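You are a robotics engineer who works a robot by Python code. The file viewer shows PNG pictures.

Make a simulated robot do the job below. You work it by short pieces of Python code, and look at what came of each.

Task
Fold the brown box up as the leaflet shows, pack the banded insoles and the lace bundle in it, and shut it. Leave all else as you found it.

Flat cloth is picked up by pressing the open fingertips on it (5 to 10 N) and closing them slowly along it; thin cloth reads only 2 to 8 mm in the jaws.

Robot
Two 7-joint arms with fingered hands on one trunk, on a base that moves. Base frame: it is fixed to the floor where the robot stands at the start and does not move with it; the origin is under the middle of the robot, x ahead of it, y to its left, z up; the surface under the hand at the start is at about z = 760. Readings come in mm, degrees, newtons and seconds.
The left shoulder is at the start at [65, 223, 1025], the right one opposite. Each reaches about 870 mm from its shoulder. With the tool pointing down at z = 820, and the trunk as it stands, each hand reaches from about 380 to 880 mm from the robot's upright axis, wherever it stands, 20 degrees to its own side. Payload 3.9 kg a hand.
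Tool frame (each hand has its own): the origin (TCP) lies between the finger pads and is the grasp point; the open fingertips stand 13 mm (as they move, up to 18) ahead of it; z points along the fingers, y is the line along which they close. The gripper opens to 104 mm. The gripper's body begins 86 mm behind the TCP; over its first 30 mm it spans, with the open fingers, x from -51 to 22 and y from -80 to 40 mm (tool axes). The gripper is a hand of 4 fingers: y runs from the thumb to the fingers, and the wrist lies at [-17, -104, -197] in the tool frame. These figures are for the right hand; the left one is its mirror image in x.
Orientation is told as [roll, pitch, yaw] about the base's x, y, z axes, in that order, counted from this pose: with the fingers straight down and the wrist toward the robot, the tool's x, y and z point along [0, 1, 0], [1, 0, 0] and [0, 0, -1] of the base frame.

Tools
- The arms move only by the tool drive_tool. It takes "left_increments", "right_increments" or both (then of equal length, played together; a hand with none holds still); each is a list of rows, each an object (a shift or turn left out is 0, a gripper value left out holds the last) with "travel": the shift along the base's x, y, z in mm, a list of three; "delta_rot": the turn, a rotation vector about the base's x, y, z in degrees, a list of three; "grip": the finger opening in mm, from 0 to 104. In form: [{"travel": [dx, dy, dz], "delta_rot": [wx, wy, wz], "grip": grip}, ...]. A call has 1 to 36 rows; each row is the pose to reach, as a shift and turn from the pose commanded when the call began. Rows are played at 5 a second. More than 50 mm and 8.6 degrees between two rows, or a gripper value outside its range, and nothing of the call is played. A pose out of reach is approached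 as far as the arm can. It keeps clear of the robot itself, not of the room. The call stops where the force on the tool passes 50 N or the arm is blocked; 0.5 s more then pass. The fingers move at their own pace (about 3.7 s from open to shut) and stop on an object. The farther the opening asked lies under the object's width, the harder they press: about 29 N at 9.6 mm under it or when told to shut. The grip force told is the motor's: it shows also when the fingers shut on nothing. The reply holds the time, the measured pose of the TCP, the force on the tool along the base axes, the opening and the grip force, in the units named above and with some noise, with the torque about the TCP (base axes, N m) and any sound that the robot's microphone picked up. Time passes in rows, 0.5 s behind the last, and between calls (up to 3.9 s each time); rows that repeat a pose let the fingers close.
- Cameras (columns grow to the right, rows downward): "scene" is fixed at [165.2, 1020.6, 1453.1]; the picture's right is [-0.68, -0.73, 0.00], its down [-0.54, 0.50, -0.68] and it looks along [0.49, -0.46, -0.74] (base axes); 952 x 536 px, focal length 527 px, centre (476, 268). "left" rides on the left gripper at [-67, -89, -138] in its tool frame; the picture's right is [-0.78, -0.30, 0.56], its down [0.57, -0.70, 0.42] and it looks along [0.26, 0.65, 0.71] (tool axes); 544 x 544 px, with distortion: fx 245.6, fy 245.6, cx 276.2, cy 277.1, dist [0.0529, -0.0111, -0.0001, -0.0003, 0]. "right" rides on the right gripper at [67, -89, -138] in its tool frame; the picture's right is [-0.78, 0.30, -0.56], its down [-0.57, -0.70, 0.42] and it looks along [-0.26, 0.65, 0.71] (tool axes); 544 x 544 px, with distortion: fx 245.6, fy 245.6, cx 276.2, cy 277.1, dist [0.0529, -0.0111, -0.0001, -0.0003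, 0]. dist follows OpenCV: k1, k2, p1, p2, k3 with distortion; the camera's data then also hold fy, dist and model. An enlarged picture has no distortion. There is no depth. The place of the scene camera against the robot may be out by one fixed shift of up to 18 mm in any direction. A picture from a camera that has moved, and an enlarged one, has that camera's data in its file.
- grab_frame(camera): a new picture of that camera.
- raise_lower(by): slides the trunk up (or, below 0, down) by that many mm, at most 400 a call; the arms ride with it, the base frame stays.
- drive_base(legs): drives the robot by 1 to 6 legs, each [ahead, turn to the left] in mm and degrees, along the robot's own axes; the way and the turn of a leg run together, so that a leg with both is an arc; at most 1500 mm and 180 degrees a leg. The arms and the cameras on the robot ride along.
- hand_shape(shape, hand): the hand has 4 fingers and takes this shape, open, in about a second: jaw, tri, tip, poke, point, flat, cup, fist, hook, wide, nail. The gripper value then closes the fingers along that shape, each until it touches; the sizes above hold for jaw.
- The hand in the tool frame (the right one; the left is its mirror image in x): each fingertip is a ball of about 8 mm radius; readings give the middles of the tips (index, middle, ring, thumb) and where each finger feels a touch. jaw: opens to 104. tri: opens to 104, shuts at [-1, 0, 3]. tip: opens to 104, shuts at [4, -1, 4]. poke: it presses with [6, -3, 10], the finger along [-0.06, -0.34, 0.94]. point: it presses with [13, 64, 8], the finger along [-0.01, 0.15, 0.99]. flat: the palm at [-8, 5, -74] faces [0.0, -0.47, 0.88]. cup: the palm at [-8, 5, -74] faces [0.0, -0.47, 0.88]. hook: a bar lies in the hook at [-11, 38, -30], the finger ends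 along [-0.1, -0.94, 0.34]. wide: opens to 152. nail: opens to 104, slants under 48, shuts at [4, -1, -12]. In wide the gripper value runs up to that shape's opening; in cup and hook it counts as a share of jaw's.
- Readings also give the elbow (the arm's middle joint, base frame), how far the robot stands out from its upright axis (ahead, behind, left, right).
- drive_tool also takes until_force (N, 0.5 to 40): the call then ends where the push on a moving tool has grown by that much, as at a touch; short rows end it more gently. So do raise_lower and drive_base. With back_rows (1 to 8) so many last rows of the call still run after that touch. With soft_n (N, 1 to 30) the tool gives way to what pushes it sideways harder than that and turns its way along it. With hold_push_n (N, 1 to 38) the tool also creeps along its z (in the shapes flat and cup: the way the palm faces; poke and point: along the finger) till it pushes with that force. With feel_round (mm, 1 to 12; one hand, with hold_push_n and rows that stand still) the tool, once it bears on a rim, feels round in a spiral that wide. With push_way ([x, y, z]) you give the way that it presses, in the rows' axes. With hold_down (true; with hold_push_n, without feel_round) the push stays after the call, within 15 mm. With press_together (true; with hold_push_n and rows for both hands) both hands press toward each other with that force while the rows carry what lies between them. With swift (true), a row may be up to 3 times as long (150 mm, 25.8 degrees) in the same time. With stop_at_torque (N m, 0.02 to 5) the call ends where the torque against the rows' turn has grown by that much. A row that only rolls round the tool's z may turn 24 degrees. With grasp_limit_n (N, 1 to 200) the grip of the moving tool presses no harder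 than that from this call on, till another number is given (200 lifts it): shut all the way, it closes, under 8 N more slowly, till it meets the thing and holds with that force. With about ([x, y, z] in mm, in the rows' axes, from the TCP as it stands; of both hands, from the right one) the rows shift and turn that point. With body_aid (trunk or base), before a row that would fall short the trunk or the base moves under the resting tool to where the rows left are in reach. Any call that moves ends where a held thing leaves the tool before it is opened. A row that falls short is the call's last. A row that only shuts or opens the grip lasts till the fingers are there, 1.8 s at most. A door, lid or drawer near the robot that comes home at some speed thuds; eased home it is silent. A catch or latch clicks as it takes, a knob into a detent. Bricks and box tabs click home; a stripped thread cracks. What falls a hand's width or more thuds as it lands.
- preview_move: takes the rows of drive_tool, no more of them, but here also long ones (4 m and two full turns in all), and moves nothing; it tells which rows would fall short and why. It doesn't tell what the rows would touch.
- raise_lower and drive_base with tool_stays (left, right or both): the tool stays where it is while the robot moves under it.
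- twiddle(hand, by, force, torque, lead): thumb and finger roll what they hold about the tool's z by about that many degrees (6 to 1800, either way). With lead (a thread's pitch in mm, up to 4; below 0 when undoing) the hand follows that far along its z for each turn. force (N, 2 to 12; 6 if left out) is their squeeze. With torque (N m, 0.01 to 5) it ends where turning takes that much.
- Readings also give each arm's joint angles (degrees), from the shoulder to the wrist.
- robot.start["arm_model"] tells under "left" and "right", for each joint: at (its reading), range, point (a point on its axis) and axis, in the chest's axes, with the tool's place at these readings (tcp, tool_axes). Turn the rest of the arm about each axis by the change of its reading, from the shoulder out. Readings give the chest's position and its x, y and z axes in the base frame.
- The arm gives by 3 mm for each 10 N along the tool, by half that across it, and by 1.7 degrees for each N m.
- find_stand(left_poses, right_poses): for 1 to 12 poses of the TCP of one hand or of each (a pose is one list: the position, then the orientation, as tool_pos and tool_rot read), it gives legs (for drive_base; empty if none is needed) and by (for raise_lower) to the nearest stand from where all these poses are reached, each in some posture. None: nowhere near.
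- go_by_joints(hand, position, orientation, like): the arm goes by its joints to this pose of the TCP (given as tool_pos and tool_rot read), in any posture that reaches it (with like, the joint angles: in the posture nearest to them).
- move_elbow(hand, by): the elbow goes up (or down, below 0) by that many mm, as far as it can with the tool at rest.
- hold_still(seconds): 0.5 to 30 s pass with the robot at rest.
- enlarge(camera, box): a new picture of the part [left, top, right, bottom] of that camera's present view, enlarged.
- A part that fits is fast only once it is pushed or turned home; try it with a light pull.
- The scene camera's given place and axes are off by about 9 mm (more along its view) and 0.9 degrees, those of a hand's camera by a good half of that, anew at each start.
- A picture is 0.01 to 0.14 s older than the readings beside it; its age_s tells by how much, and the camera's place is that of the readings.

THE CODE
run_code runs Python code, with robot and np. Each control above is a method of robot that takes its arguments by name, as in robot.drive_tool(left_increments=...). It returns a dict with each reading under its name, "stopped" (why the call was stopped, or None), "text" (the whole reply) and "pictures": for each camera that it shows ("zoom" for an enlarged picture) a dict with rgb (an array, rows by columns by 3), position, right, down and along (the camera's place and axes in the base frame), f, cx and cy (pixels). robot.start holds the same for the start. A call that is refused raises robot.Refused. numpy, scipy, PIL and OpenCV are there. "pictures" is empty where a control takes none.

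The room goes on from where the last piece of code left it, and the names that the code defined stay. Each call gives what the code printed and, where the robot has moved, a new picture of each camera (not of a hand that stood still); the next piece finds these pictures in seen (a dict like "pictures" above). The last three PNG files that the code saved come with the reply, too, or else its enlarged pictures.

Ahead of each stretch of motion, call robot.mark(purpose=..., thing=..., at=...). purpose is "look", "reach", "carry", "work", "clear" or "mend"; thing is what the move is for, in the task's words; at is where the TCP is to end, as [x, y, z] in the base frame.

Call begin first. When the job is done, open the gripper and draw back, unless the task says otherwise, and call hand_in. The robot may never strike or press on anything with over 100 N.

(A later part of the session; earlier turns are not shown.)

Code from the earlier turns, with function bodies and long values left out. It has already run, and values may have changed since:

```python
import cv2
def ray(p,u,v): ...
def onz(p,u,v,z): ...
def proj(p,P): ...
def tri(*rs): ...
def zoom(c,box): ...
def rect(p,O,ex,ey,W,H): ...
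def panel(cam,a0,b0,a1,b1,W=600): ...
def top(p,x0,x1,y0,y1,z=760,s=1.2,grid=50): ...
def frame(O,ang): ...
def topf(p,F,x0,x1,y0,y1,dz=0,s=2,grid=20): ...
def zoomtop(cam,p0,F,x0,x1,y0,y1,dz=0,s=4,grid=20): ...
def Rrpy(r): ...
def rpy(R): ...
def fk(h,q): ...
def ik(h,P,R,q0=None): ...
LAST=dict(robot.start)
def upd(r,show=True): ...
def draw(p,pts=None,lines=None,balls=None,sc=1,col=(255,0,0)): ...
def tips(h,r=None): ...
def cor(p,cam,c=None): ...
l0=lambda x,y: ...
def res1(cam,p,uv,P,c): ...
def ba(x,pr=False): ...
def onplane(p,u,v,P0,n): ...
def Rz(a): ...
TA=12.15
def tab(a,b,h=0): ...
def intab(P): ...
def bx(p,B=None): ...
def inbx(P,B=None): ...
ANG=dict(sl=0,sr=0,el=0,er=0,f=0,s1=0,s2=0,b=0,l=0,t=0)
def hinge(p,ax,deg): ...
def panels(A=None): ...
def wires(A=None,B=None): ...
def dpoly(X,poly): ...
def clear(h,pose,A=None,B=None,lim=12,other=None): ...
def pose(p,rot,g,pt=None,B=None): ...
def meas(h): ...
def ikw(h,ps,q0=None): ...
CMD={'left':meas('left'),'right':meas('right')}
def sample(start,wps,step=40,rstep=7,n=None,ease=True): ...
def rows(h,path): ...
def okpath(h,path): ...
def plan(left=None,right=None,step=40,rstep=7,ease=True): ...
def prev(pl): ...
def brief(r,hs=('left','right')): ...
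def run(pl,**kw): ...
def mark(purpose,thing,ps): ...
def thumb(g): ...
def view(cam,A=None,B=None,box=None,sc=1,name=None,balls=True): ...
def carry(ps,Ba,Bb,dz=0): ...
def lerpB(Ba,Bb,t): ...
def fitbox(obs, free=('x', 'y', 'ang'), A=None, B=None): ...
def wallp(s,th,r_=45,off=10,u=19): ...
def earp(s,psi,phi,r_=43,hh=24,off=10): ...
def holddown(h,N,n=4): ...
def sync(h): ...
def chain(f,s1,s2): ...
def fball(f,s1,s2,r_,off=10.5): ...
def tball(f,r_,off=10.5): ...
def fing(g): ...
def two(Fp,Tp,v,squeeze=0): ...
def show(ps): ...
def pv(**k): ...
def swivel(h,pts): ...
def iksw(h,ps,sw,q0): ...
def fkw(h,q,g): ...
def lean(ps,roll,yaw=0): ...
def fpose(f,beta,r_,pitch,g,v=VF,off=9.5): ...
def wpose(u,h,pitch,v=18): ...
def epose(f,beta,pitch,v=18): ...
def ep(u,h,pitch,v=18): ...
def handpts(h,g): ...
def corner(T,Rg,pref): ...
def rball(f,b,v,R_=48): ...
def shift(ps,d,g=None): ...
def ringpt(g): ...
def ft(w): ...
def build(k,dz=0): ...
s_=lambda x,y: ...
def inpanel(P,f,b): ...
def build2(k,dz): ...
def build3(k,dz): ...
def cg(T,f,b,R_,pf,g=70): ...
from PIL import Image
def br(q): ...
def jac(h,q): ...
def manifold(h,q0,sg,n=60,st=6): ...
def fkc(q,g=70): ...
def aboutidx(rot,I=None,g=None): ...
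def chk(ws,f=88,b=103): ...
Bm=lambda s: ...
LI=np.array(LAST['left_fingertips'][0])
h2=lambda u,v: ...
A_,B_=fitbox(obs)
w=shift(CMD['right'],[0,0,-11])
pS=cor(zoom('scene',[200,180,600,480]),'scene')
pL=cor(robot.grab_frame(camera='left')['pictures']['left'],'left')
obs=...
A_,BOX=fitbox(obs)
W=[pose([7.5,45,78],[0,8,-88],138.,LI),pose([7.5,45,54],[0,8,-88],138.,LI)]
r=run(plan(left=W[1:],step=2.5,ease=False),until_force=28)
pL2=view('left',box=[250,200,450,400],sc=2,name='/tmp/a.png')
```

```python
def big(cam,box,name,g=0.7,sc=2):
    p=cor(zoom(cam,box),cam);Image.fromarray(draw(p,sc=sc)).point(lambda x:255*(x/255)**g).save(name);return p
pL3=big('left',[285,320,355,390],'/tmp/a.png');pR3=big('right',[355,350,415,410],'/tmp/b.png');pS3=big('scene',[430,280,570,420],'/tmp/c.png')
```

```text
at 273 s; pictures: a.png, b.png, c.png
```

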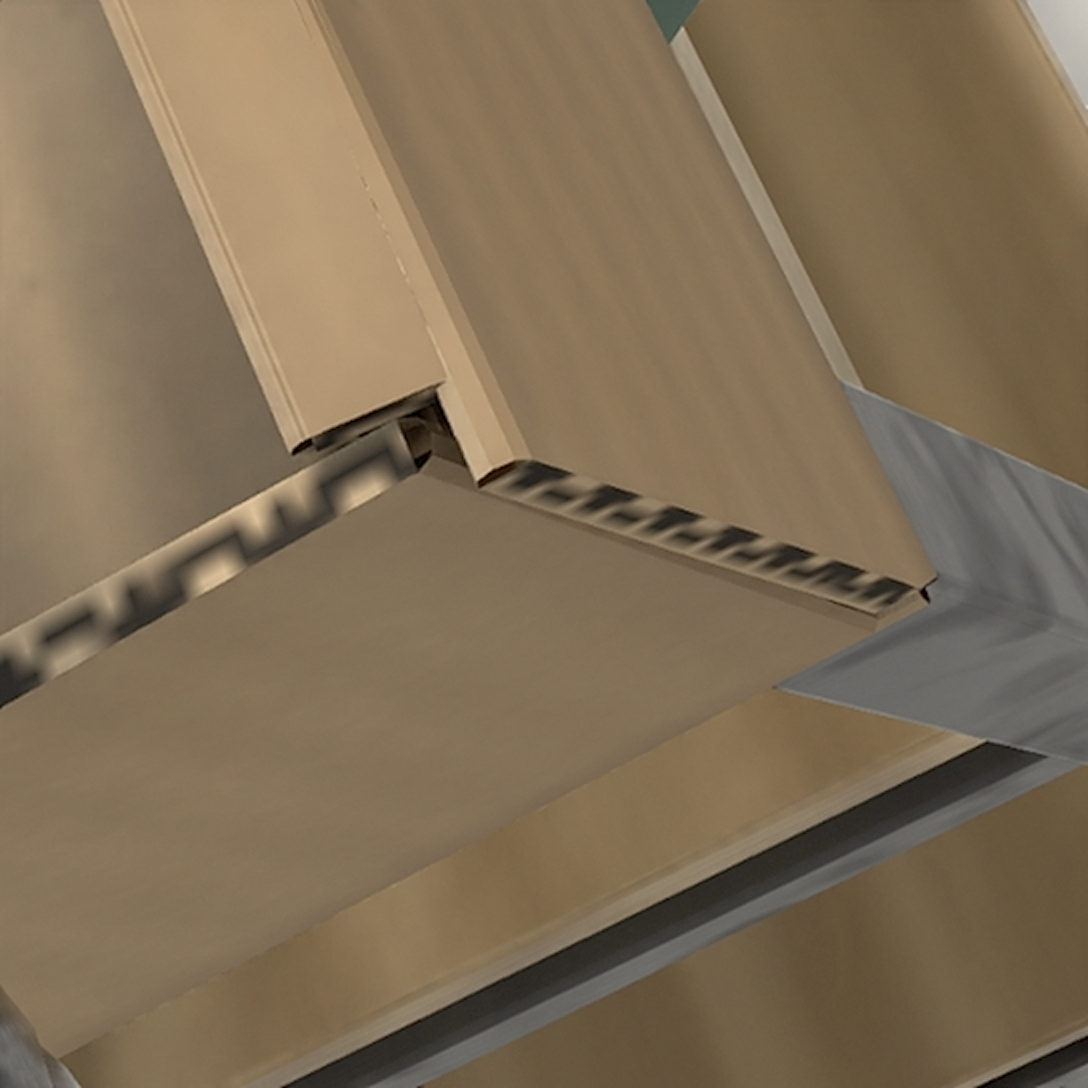

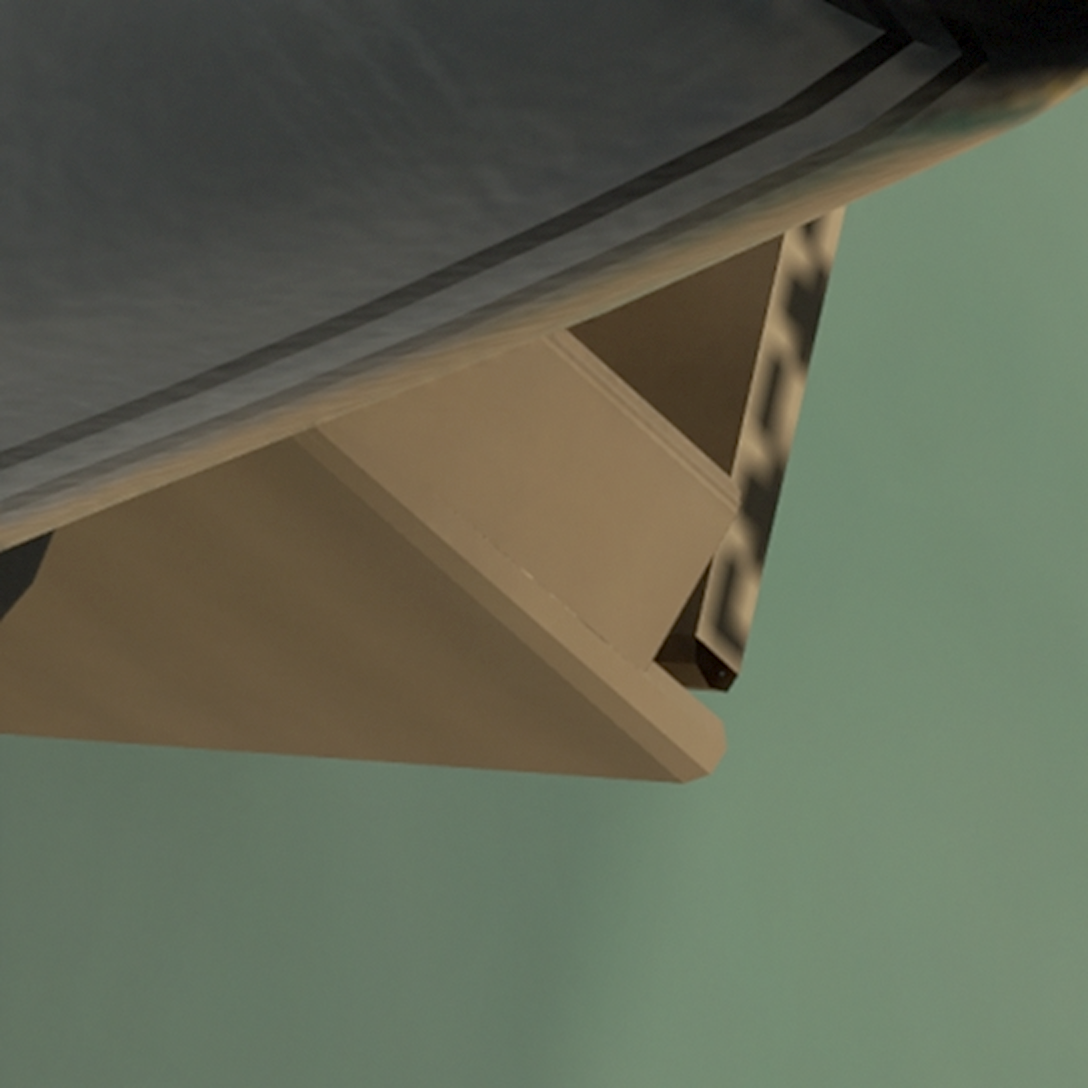

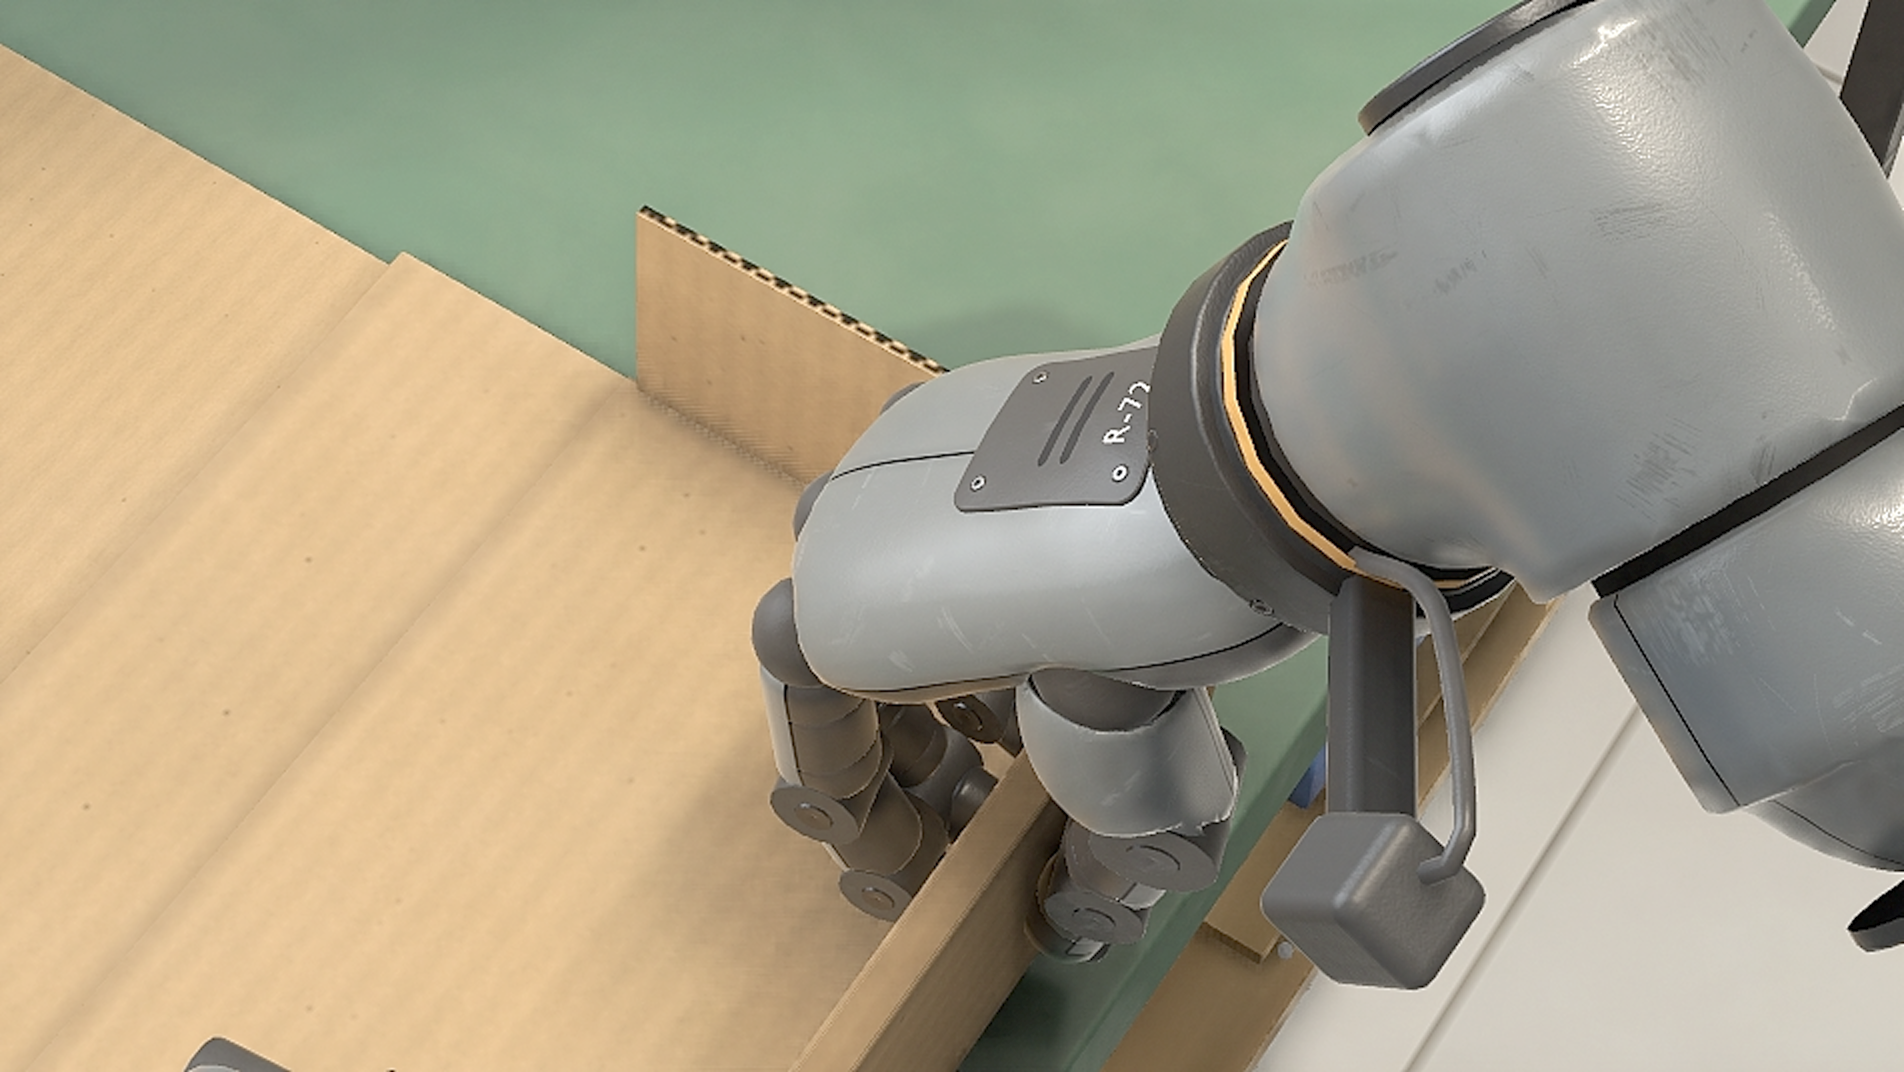

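```python
CMD['left']=W[1]
w=shift(W[1],[0,7,-12]);mark('work','brown box',shift(meas('left'),[0,0,-3]))
r=run(plan(left=[w],step=2.8,ease=False),until_force=16);wL=w
pL3=big('left',[285,320,355,390],'/tmp/a.png');pR3=big('right',[355,350,415,410],'/tmp/b.png');big('right',[0,0,220,220],'/tmp/c.png');
```

```text
t 274.7 stopped: None {'left_touch': [[-17.8, 85.9, -6.9], None, None, None], 'right_touch': [[7.6, 8.2, 4.5], [-11.1, 6.2, 3.7], [-29.8, 2.8, 0.7], [0.1, -3.5, -0.3]], "left joints allow a turn about the tool's z of": [290.0, -40.0]}
  left box [ 20.2 125.2  61.4] rot [  0.    3.4 -88.2] F(box) [-1.2  6.2 27.9] gap 139.0 gf 0.1 err [0. 0. 0.]
    tips [[7.5, 44.1, 67.6], [33.6, 47.6, 64.0], [59.3, 49.4, 66.7], [17.9, 203.1, 74.4]] q [  91.   57. -122.   76.  -18.   47.   84.]
  right box [  0.8 -90.2  24.5] rot [0.3 9.2 7. ] F(box) [ 2.8  0.  11.9] gap 9.3 gf 29.0 err [-0.2 -0.2 -0.1]
    tips [[11.7, -80.7, 19.3], [13.0, -100.2, 20.0], [13.6, -118.8, 23.0], [-7.7, -90.6, 25.1]] q [ 41.  40. -58. 108.  32. -79.  63.]
at 275 s; pictures: scene, left, a.png, b.png, c.png
```

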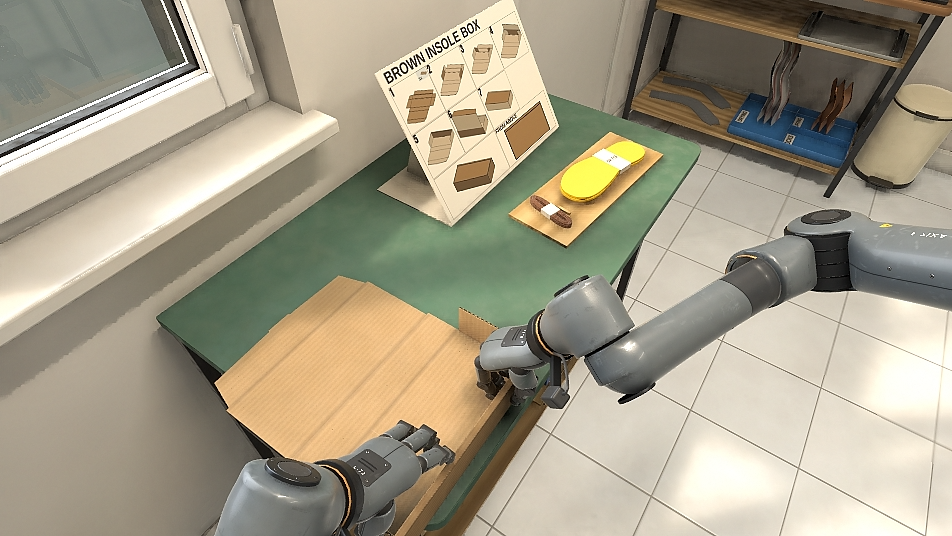

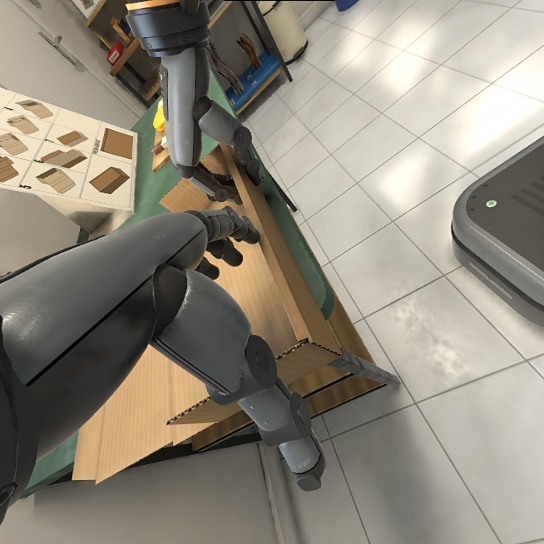

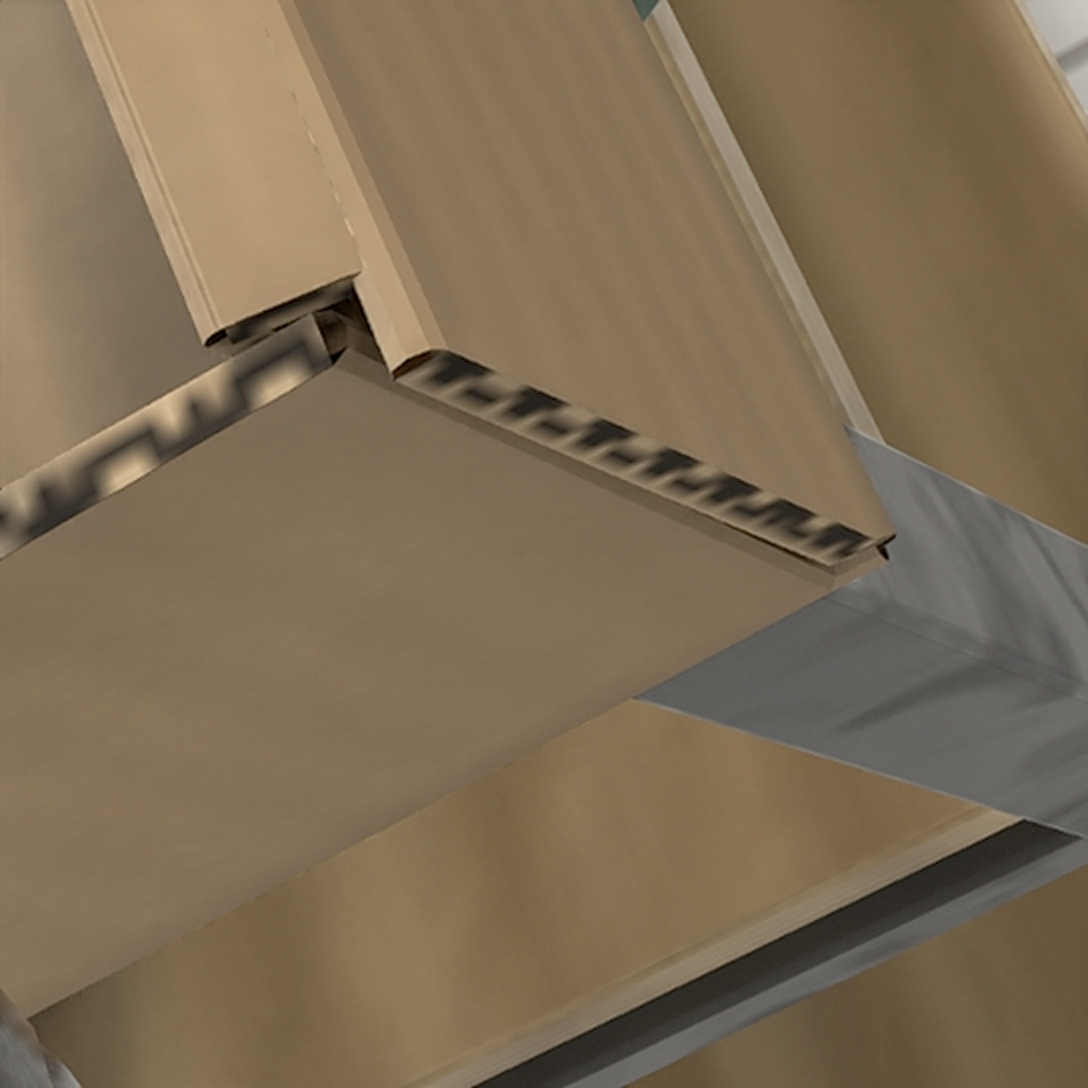

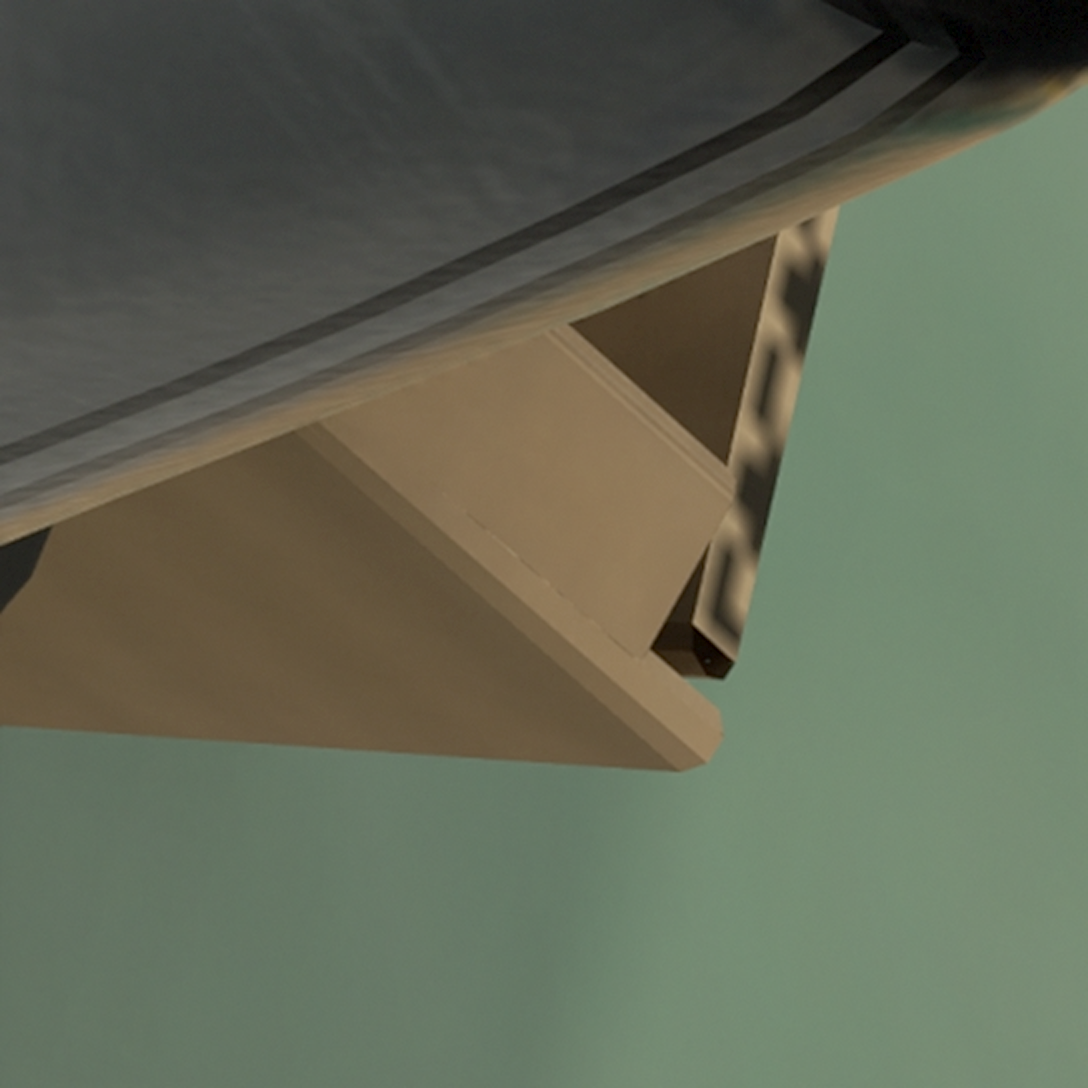

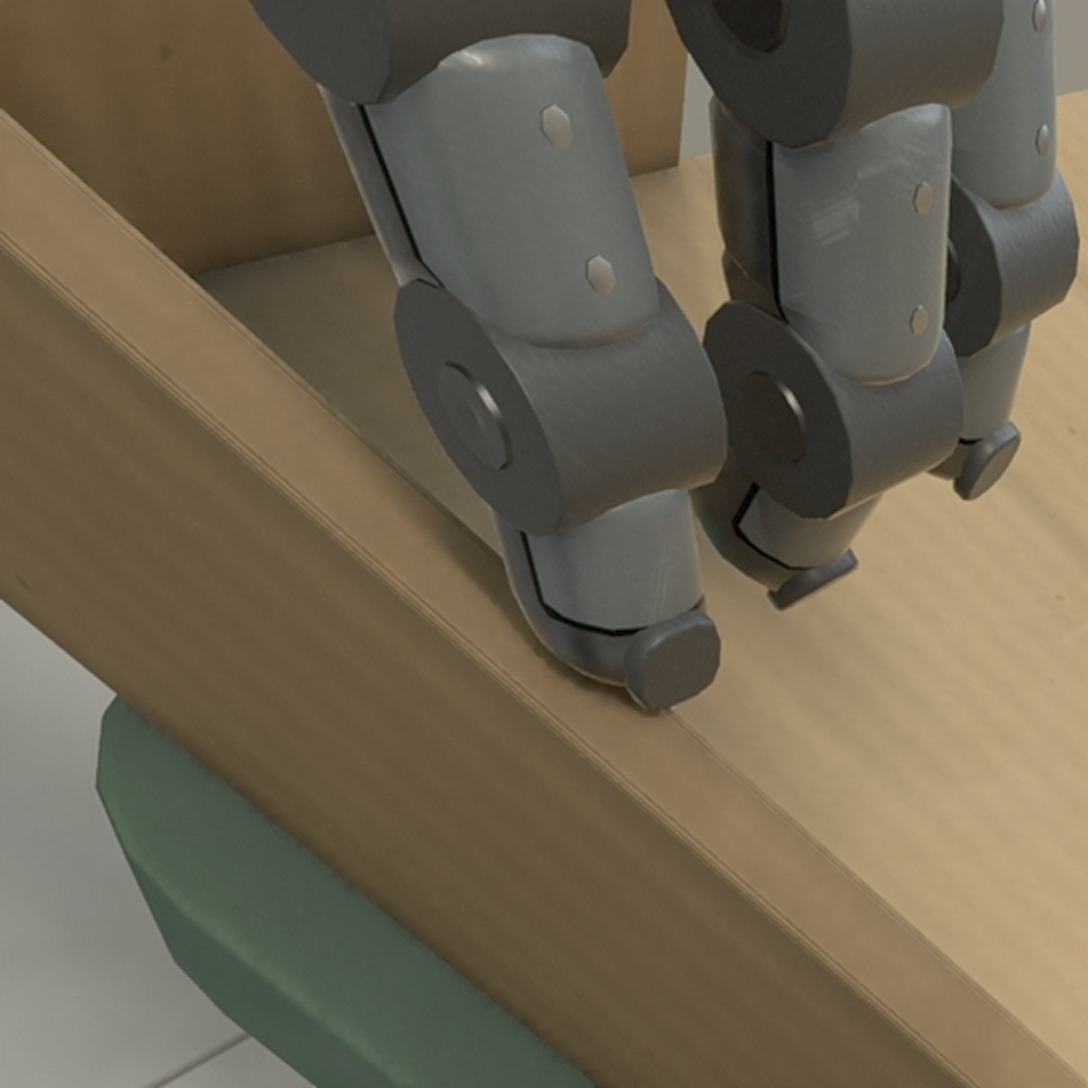

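```python
mark('work','brown box',meas('right'))
r=upd(robot.drive_tool(right_increments=[dict(travel=[0,0,0])]*4,grasp_limit_n=9),False);brief(r)
pL3=big('left',[285,320,355,390],'/tmp/a.png');pR3=big('right',[355,350,415,410],'/tmp/b.png')
```

```text
t 276.0 stopped: None {'left_mean force': [-2.81, 3.15, 28.43], 'left_touch': [[-17.0, 83.5, -4.5], None, None, None], 'right_mean force': [3.5, 1.38, 11.18], 'right_touch': [[8.9, 7.8, 4.0], [-10.8, 5.6, 4.6], [-29.9, 3.4, 0.3], [0.4, -3.9, 1.1]], "right joints allow a turn about the tool's z of": [120.0, -150.0]}
  left box [ 19.5 121.4  62.9] rot [ -0.3   3.1 -88.5] F(box) [-2.5  1.1 27.7] gap 137.9 gf 0.1 err [-0.7 -3.8  1.5]
    tips [[7.3, 42.9, 67.9], [32.5, 43.7, 65.8], [58.2, 45.5, 68.5], [18.7, 199.6, 76.1]] q [  91.   57. -122.   76.  -18.   48.   84.]
  right box [  1.8 -90.3  22.6] rot [0.4 9.4 6.9] F(box) [5.  1.  8.7] gap 11.5 gf 9.1 err [ 0.8 -0.2 -2. ]
    tips [[12.7, -80.8, 17.3], [15.3, -100.3, 17.3], [14.6, -118.8, 21.1], [-7.5, -90.4, 21.9]] q [ 41.  40. -58. 108.  32. -79.  63.]
at 276 s; pictures: scene, a.png, b.png
```

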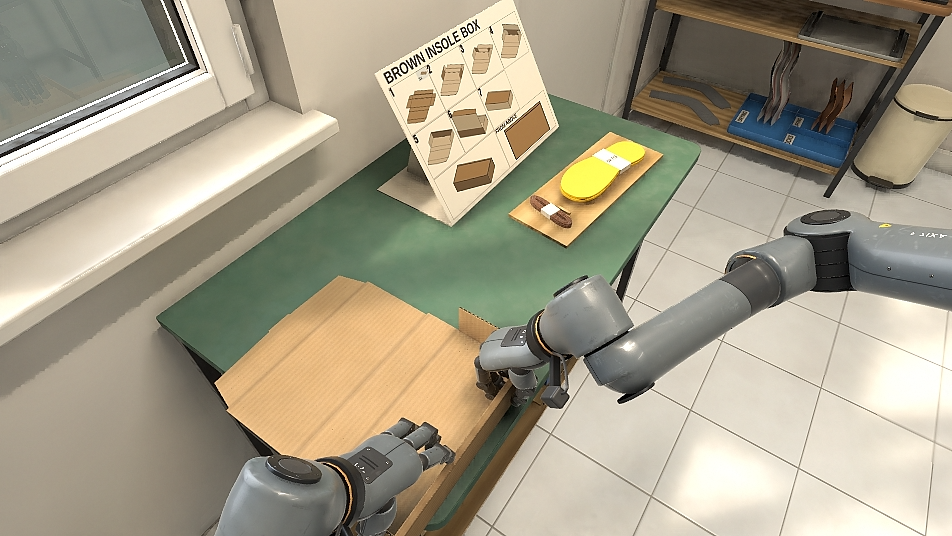

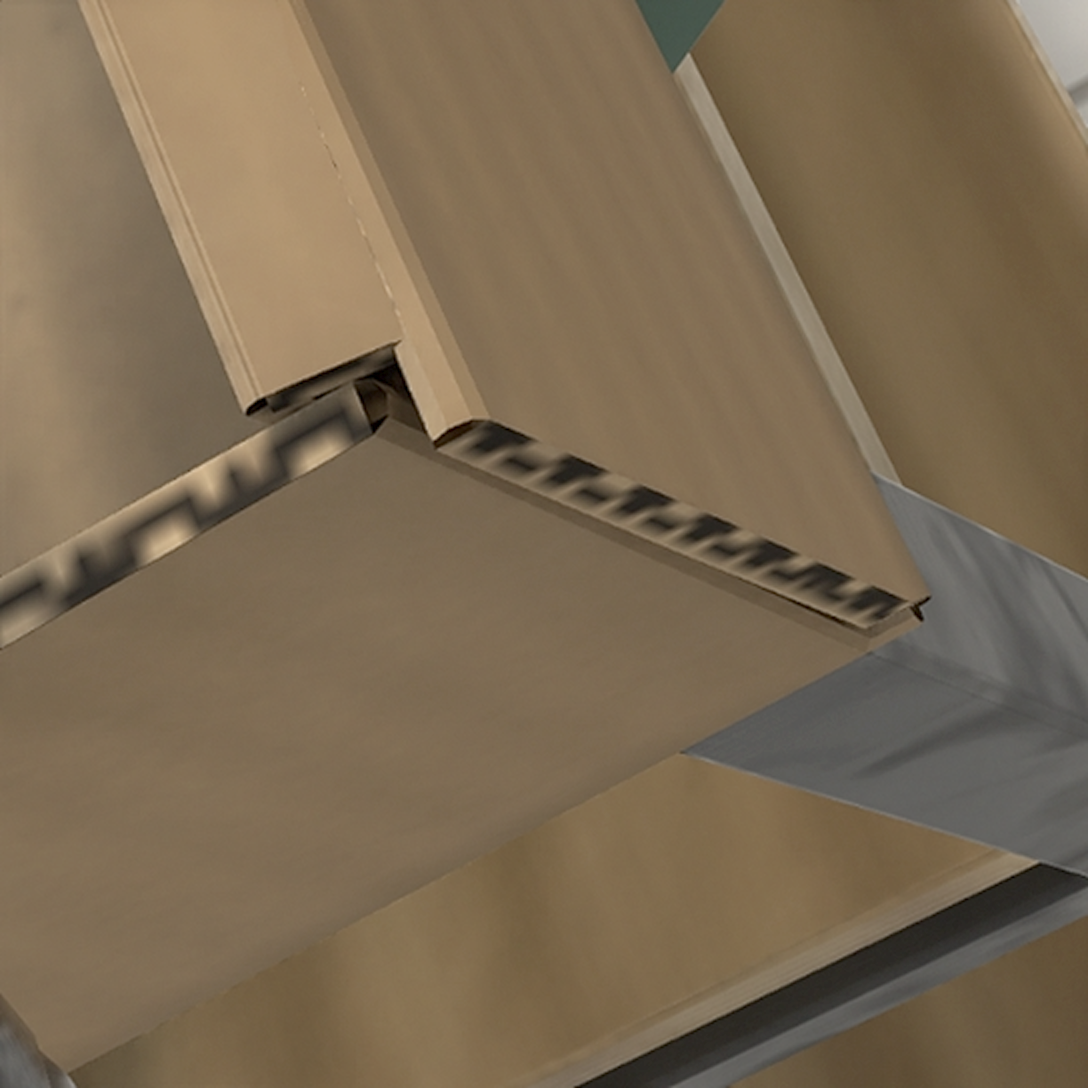

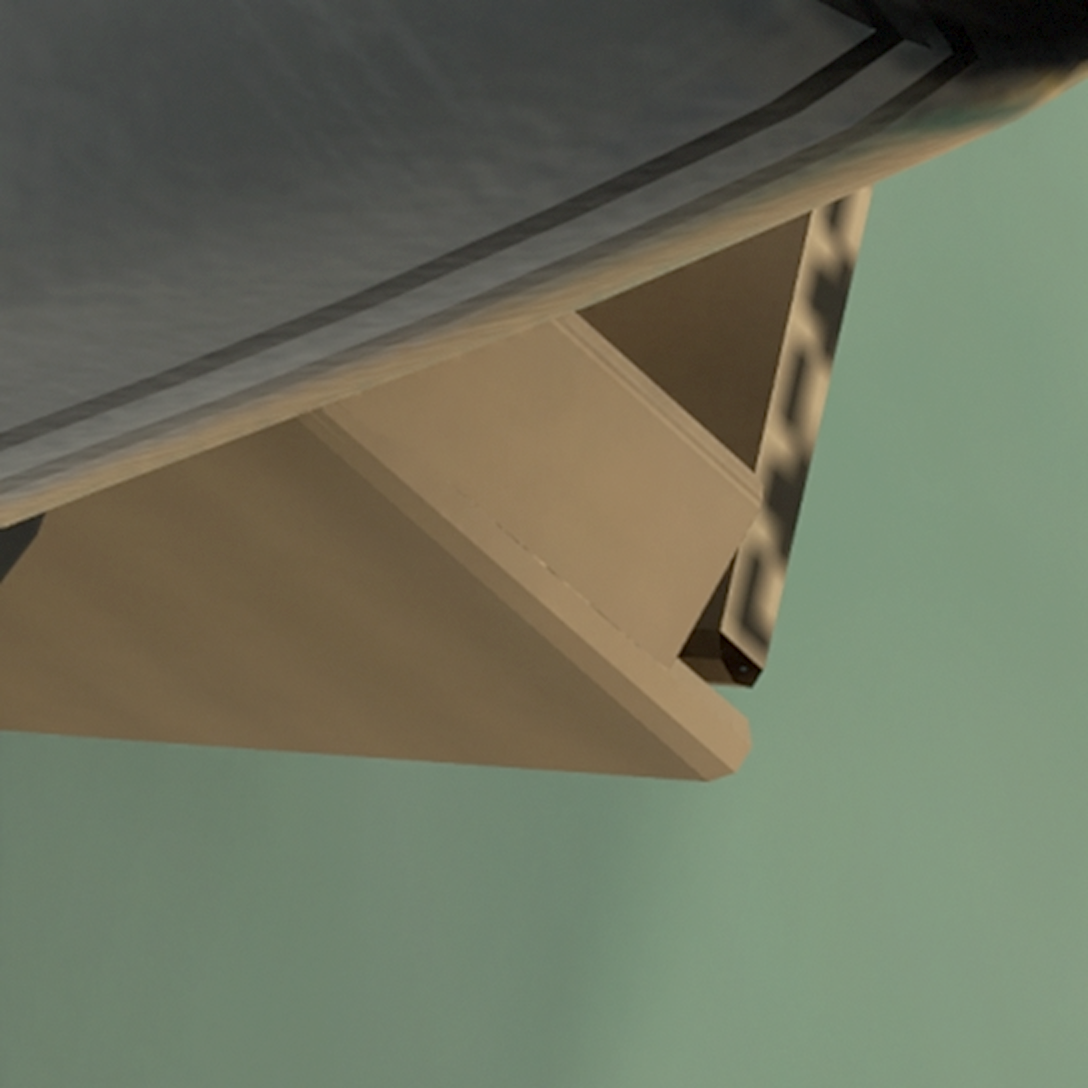

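```python
CMD['left']=wL
up=pose([7.5,45,69],[0,8,-88],138.,LI)
mark('work','brown box',up)
r=run(plan(left=[up],step=8,ease=False));CMD['left']=up
big('right',[355,350,415,410],'/tmp/c.png')
wL=shift(wL,[0,0,-3]);mark('work','brown box',shift(up,[0,0,-8]))
r=run(plan(left=[wL],step=4,ease=False),until_force=34)
pL3=big('left',[285,320,355,390],'/tmp/a.png');pR3=big('right',[355,350,415,410],'/tmp/b.png')
```

```text
t 277.3 stopped: None {'left_touch': [[-16.0, 67.7, 5.3], None, None, None], 'right_touch': [[7.6, 6.7, 4.7], None, [-29.2, 2.5, 0.7], [-0.7, -3.9, 1.2]], "left joints allow a turn about the tool's z of": [290.0, -40.0]}
  left box [ 19.2 119.1  76.2] rot [ -0.1   6.8 -87.9] F(box) [ 0.5 -1.4  6.4] gap 136.7 gf 0.0 err [-0.5 -1.5  4.9]
    tips [[8.5, 55.5, 70.9], [33.0, 41.6, 74.1], [58.7, 43.4, 76.9], [17.6, 196.3, 94.5]] q [  96.   56. -124.   78.  -21.   47.   89.]
  right box [  1.5 -90.1  20.2] rot [0.4 9.7 6.9] F(box) [ 2.4 -0.6  7.8] gap 12.7 gf 8.7 err [ 0.5 -0.  -4.4]
    tips [[12.2, -80.4, 15.6], [15.0, -100.1, 14.8], [14.3, -118.7, 18.6], [-8.1, -90.1, 19.5]] q [ 41.  40. -58. 108.  32. -79.  63.]
t 279.6 stopped: None {'left_touch': [[-19.1, 88.5, -7.3], None, None, None], 'right_touch': [[8.0, 8.1, 5.0], [-9.6, 6.5, 3.8], [-30.3, 2.8, 1.8], [0.5, -3.3, -0.3]], "left joints allow a turn about the tool's z of": [290.0, -40.0]}
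  left box [ 20.4 126.   59.2] rot [ -0.1   2.8 -88.2] F(box) [-1.4  8.4 29.5] gap 139.5 gf 0.0 err [0. 0. 0.]
    tips [[7.9, 43.0, 67.5], [33.8, 48.4, 62.6], [59.5, 50.3, 65.3], [18.0, 203.7, 71.8]] q [  90.   57. -121.   75.  -18.   48.   83.]
  right box [  0.8 -89.6  19.9] rot [0.2 9.5 6.9] F(box) [ 4.2 -1.3  5.9] gap 11.6 gf 8.6 err [-0.2  0.5 -4.7]
    tips [[11.6, -80.3, 13.6], [14.3, -99.7, 14.6], [13.0, -119.2, 18.9], [-9.9, -91.3, 19.5]] q [ 41.  40. -58. 108.  32. -79.  63.]
at 280 s; pictures: scene, left, c.png, a.png, b.png
```

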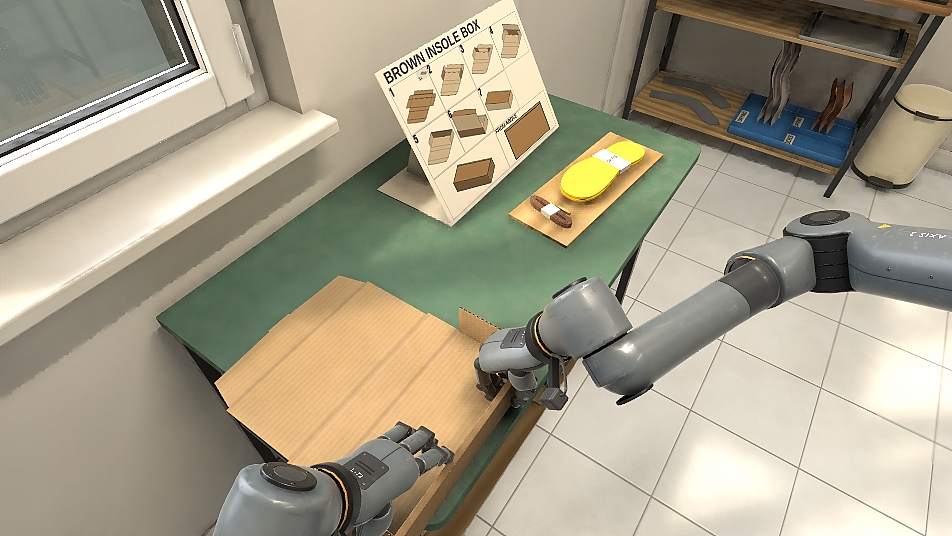

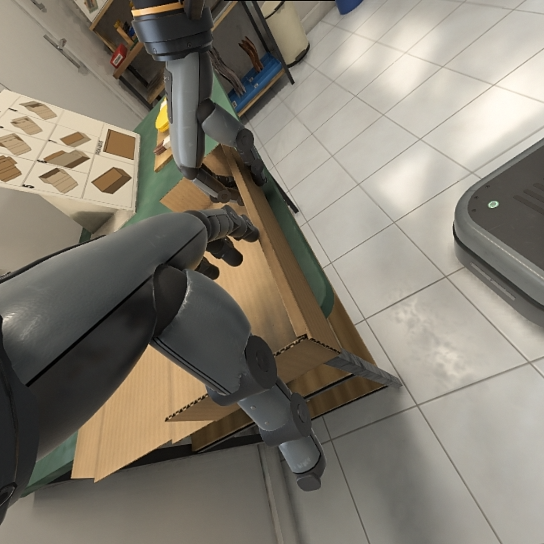

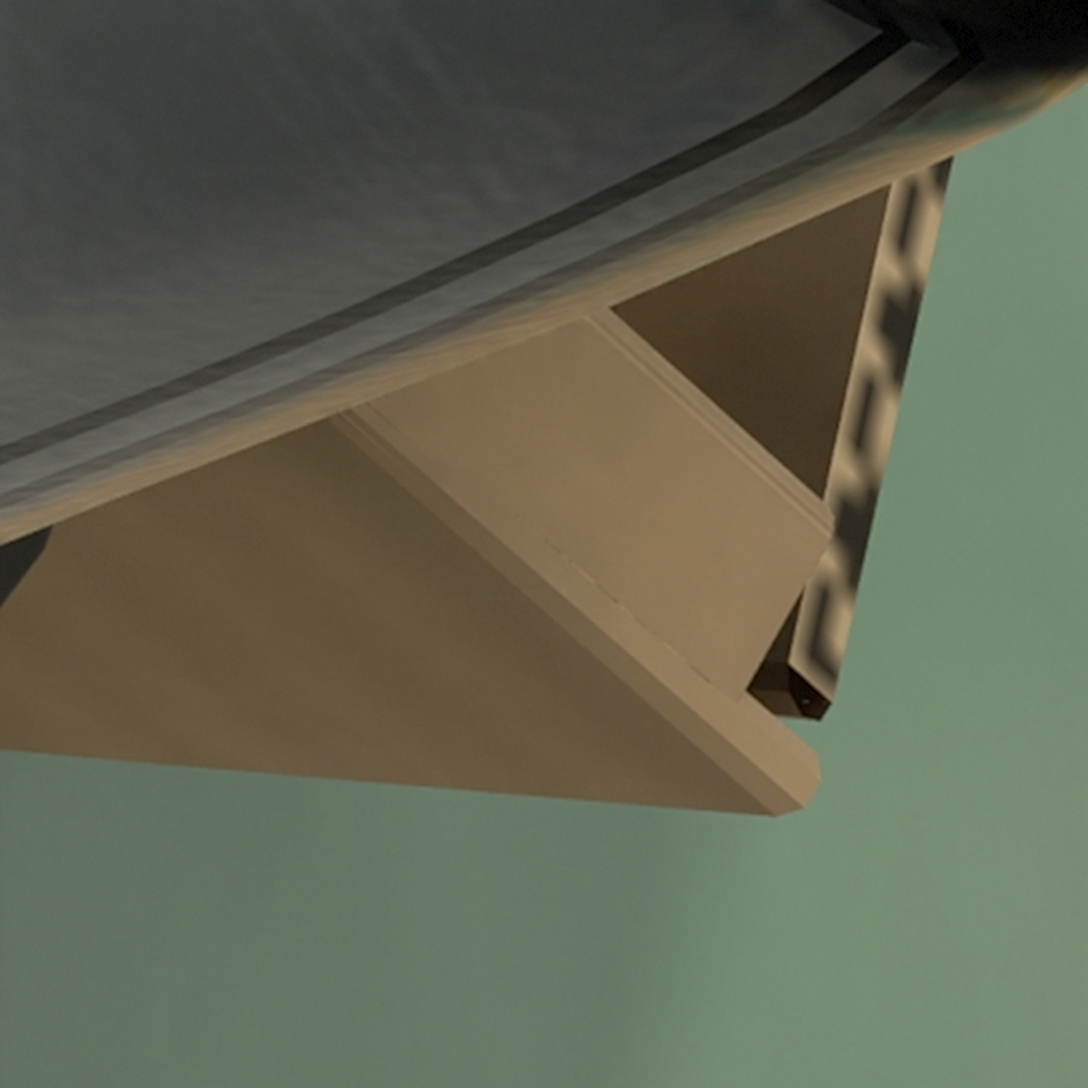

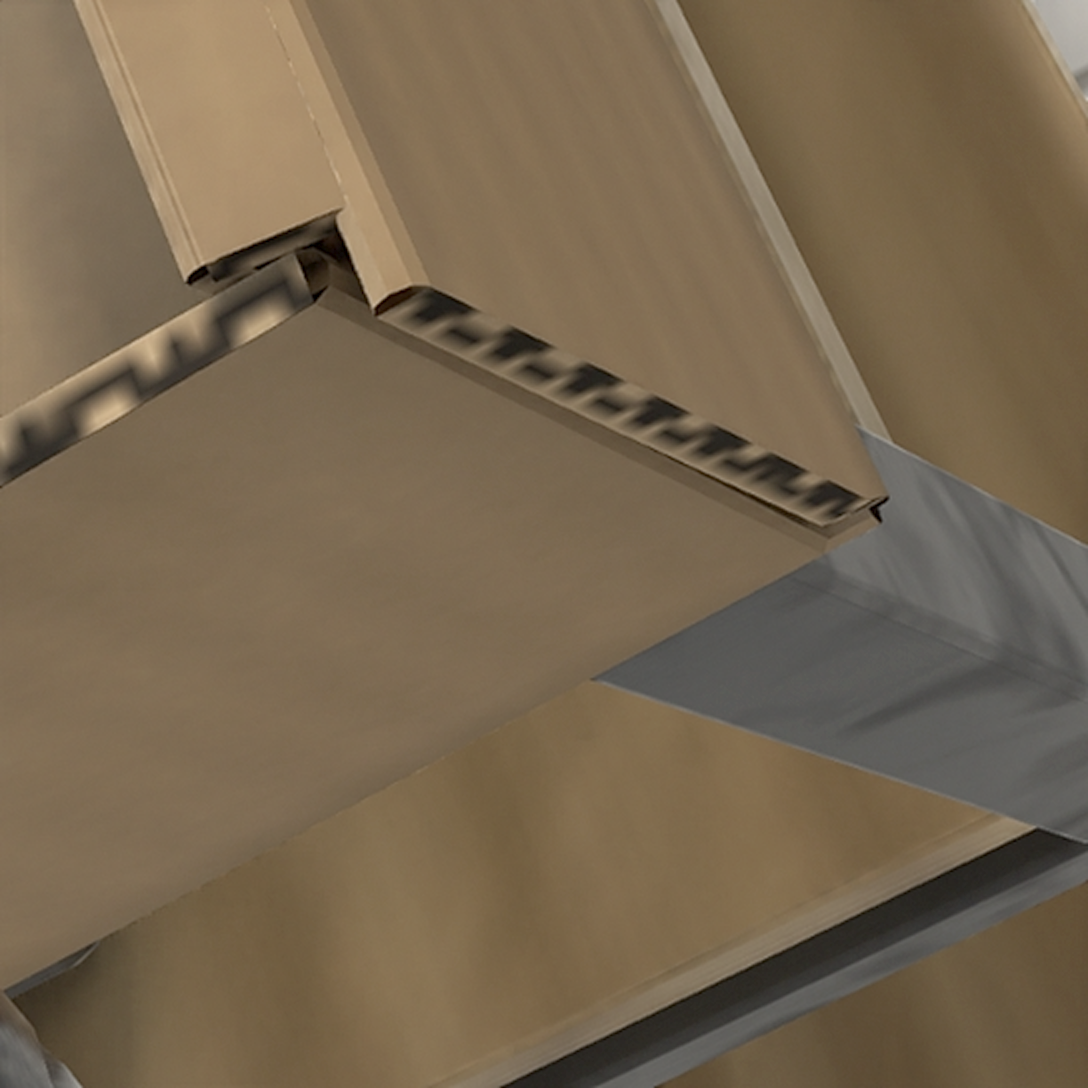

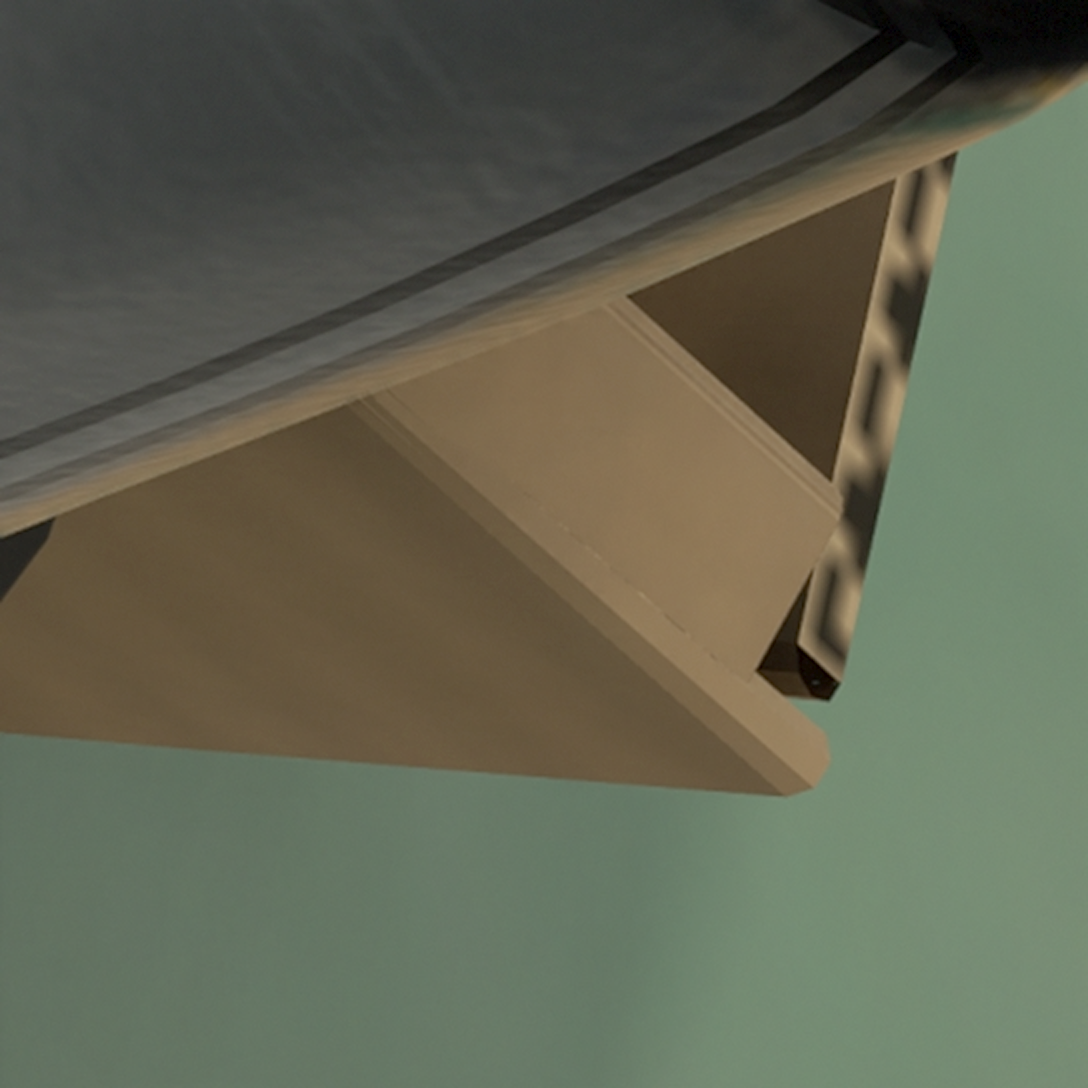

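```python
pics={k:v for k,v in list(globals().items()) if isinstance(v,dict) and 'rgb' in v}
for k,v in pics.items(): print(k,v['rgb'].shape,np.round(v['position']),round(v['f']))
# strip direction from both hand cameras
def pln(p,a,b):
    return np.cross(ray(p,*h2(*a))[1],ray(p,*h2(*b))[1])
def dirn(n1,n2):
    d=np.cross(n1,n2);d=d/np.linalg.norm(d)@Rz(BOX['ang']);return d*np.sign(d[0])
ev=Rz(BOX['ang'])@[0,1,0]
nL=pln(pL3,(338,208),(207,264));nR=pln(pR3,(748,683),(838,517));sL=pln(pL3,(295,254),(0,413));sR=pln(pR3,(798,645),(894,182))
for nm,d in(('strip both',dirn(nL,nR)),('strip L',dirn(nL,ev)),('strip R',dirn(nR,ev)),('wall both',dirn(sL,sR)),('wall L',dirn(sL,ev)),('wall R',dirn(sR,ev))): print(nm,np.degrees(np.arctan2(d[2],d[0])).round(1),np.degrees(np.arctan2(d[1],d[0])).round(1))
```

```text
z (544, 544, 3) [308. 923. 909.] 1249
Z1 (536, 952, 3) [ 165. 1021. 1453.] 1228
Z2 (544, 544, 3) [ 279.  417. 1103.] 503
Z3 (536, 952, 3) [ 165. 1021. 1453.] 1009
L0 (544, 544, 3) [ 279.  417. 1103.] 246
p (536, 952, 3) [ 165. 1021. 1453.] 1883
ZR2 (544, 544, 3) [ 288.  901. 1188.] 392
ZL2 (544, 544, 3) [ -13. 1126. 1203.] 699
ZS2 (536, 952, 3) [ 165. 1021. 1453.] 1569
ZRf (544, 544, 3) [ 288.  901. 1188.] 588
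ZLf (544, 544, 3) [ -13. 1126. 1203.] 588
ZS0 (536, 952, 3) [ 165. 1021. 1453.] 3139
SC (536, 952, 3) [ 142. 1021. 1447.] 527
Z3c (536, 952, 3) [ 142. 1021. 1447.] 1009
Zs (536, 952, 3) [ 142. 1021. 1447.] 3139
pz (536, 952, 3) [ 142. 1021. 1447.] 1023
pr (544, 544, 3) [233. 518. 915.] 246
pr1 (544, 544, 3) [261. 485. 852.] 246
pA (544, 544, 3) [175. 904. 855.] 246
pB (544, 544, 3) [105. 942. 823.] 246
pl_ (544, 544, 3) [307. 923. 909.] 246
za (536, 952, 3) [ 142. 1021. 1447.] 3531
zb (536, 952, 3) [ 142. 1021. 1447.] 3531
pL (544, 544, 3) [ 259.  994. 1019.] 246
pS (536, 952, 3) [ 142. 1021. 1447.] 942
pL2 (544, 544, 3) [262. 997. 974.] 675
pL3 (544, 544, 3) [ 261. 1010.  963.] 1919
pR3 (544, 544, 3) [293. 774. 928.] 2266
pS3 (536, 952, 3) [ 142. 1021. 1447.] 2018
strip both 18.3 0.7
strip L 16.6 0.0
strip R 17.6 0.0
wall both -3.7 -3.1
wall L 3.6 -0.0
wall R -1.1 -0.0
at 280 s; pictures: none, as the robot has not moved
```

```python
ks=['Z1','ZR2','ZL2','ZS2','ZRf','ZLf','ZS0','Zs','pr','pr1','pl_','z','za','zb','pz']
th=[cv2.resize(pics[k]['rgb'],(380,300)) for k in ks]
for t,k in zip(th,ks): cv2.putText(t,k,(5,25),0,0.8,(255,0,0),2)
Image.fromarray(np.vstack([np.hstack(th[i:i+5]) for i in (0,5,10)])).save('/tmp/a.png')
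```

```text
at 280 s; pictures: a.png
```

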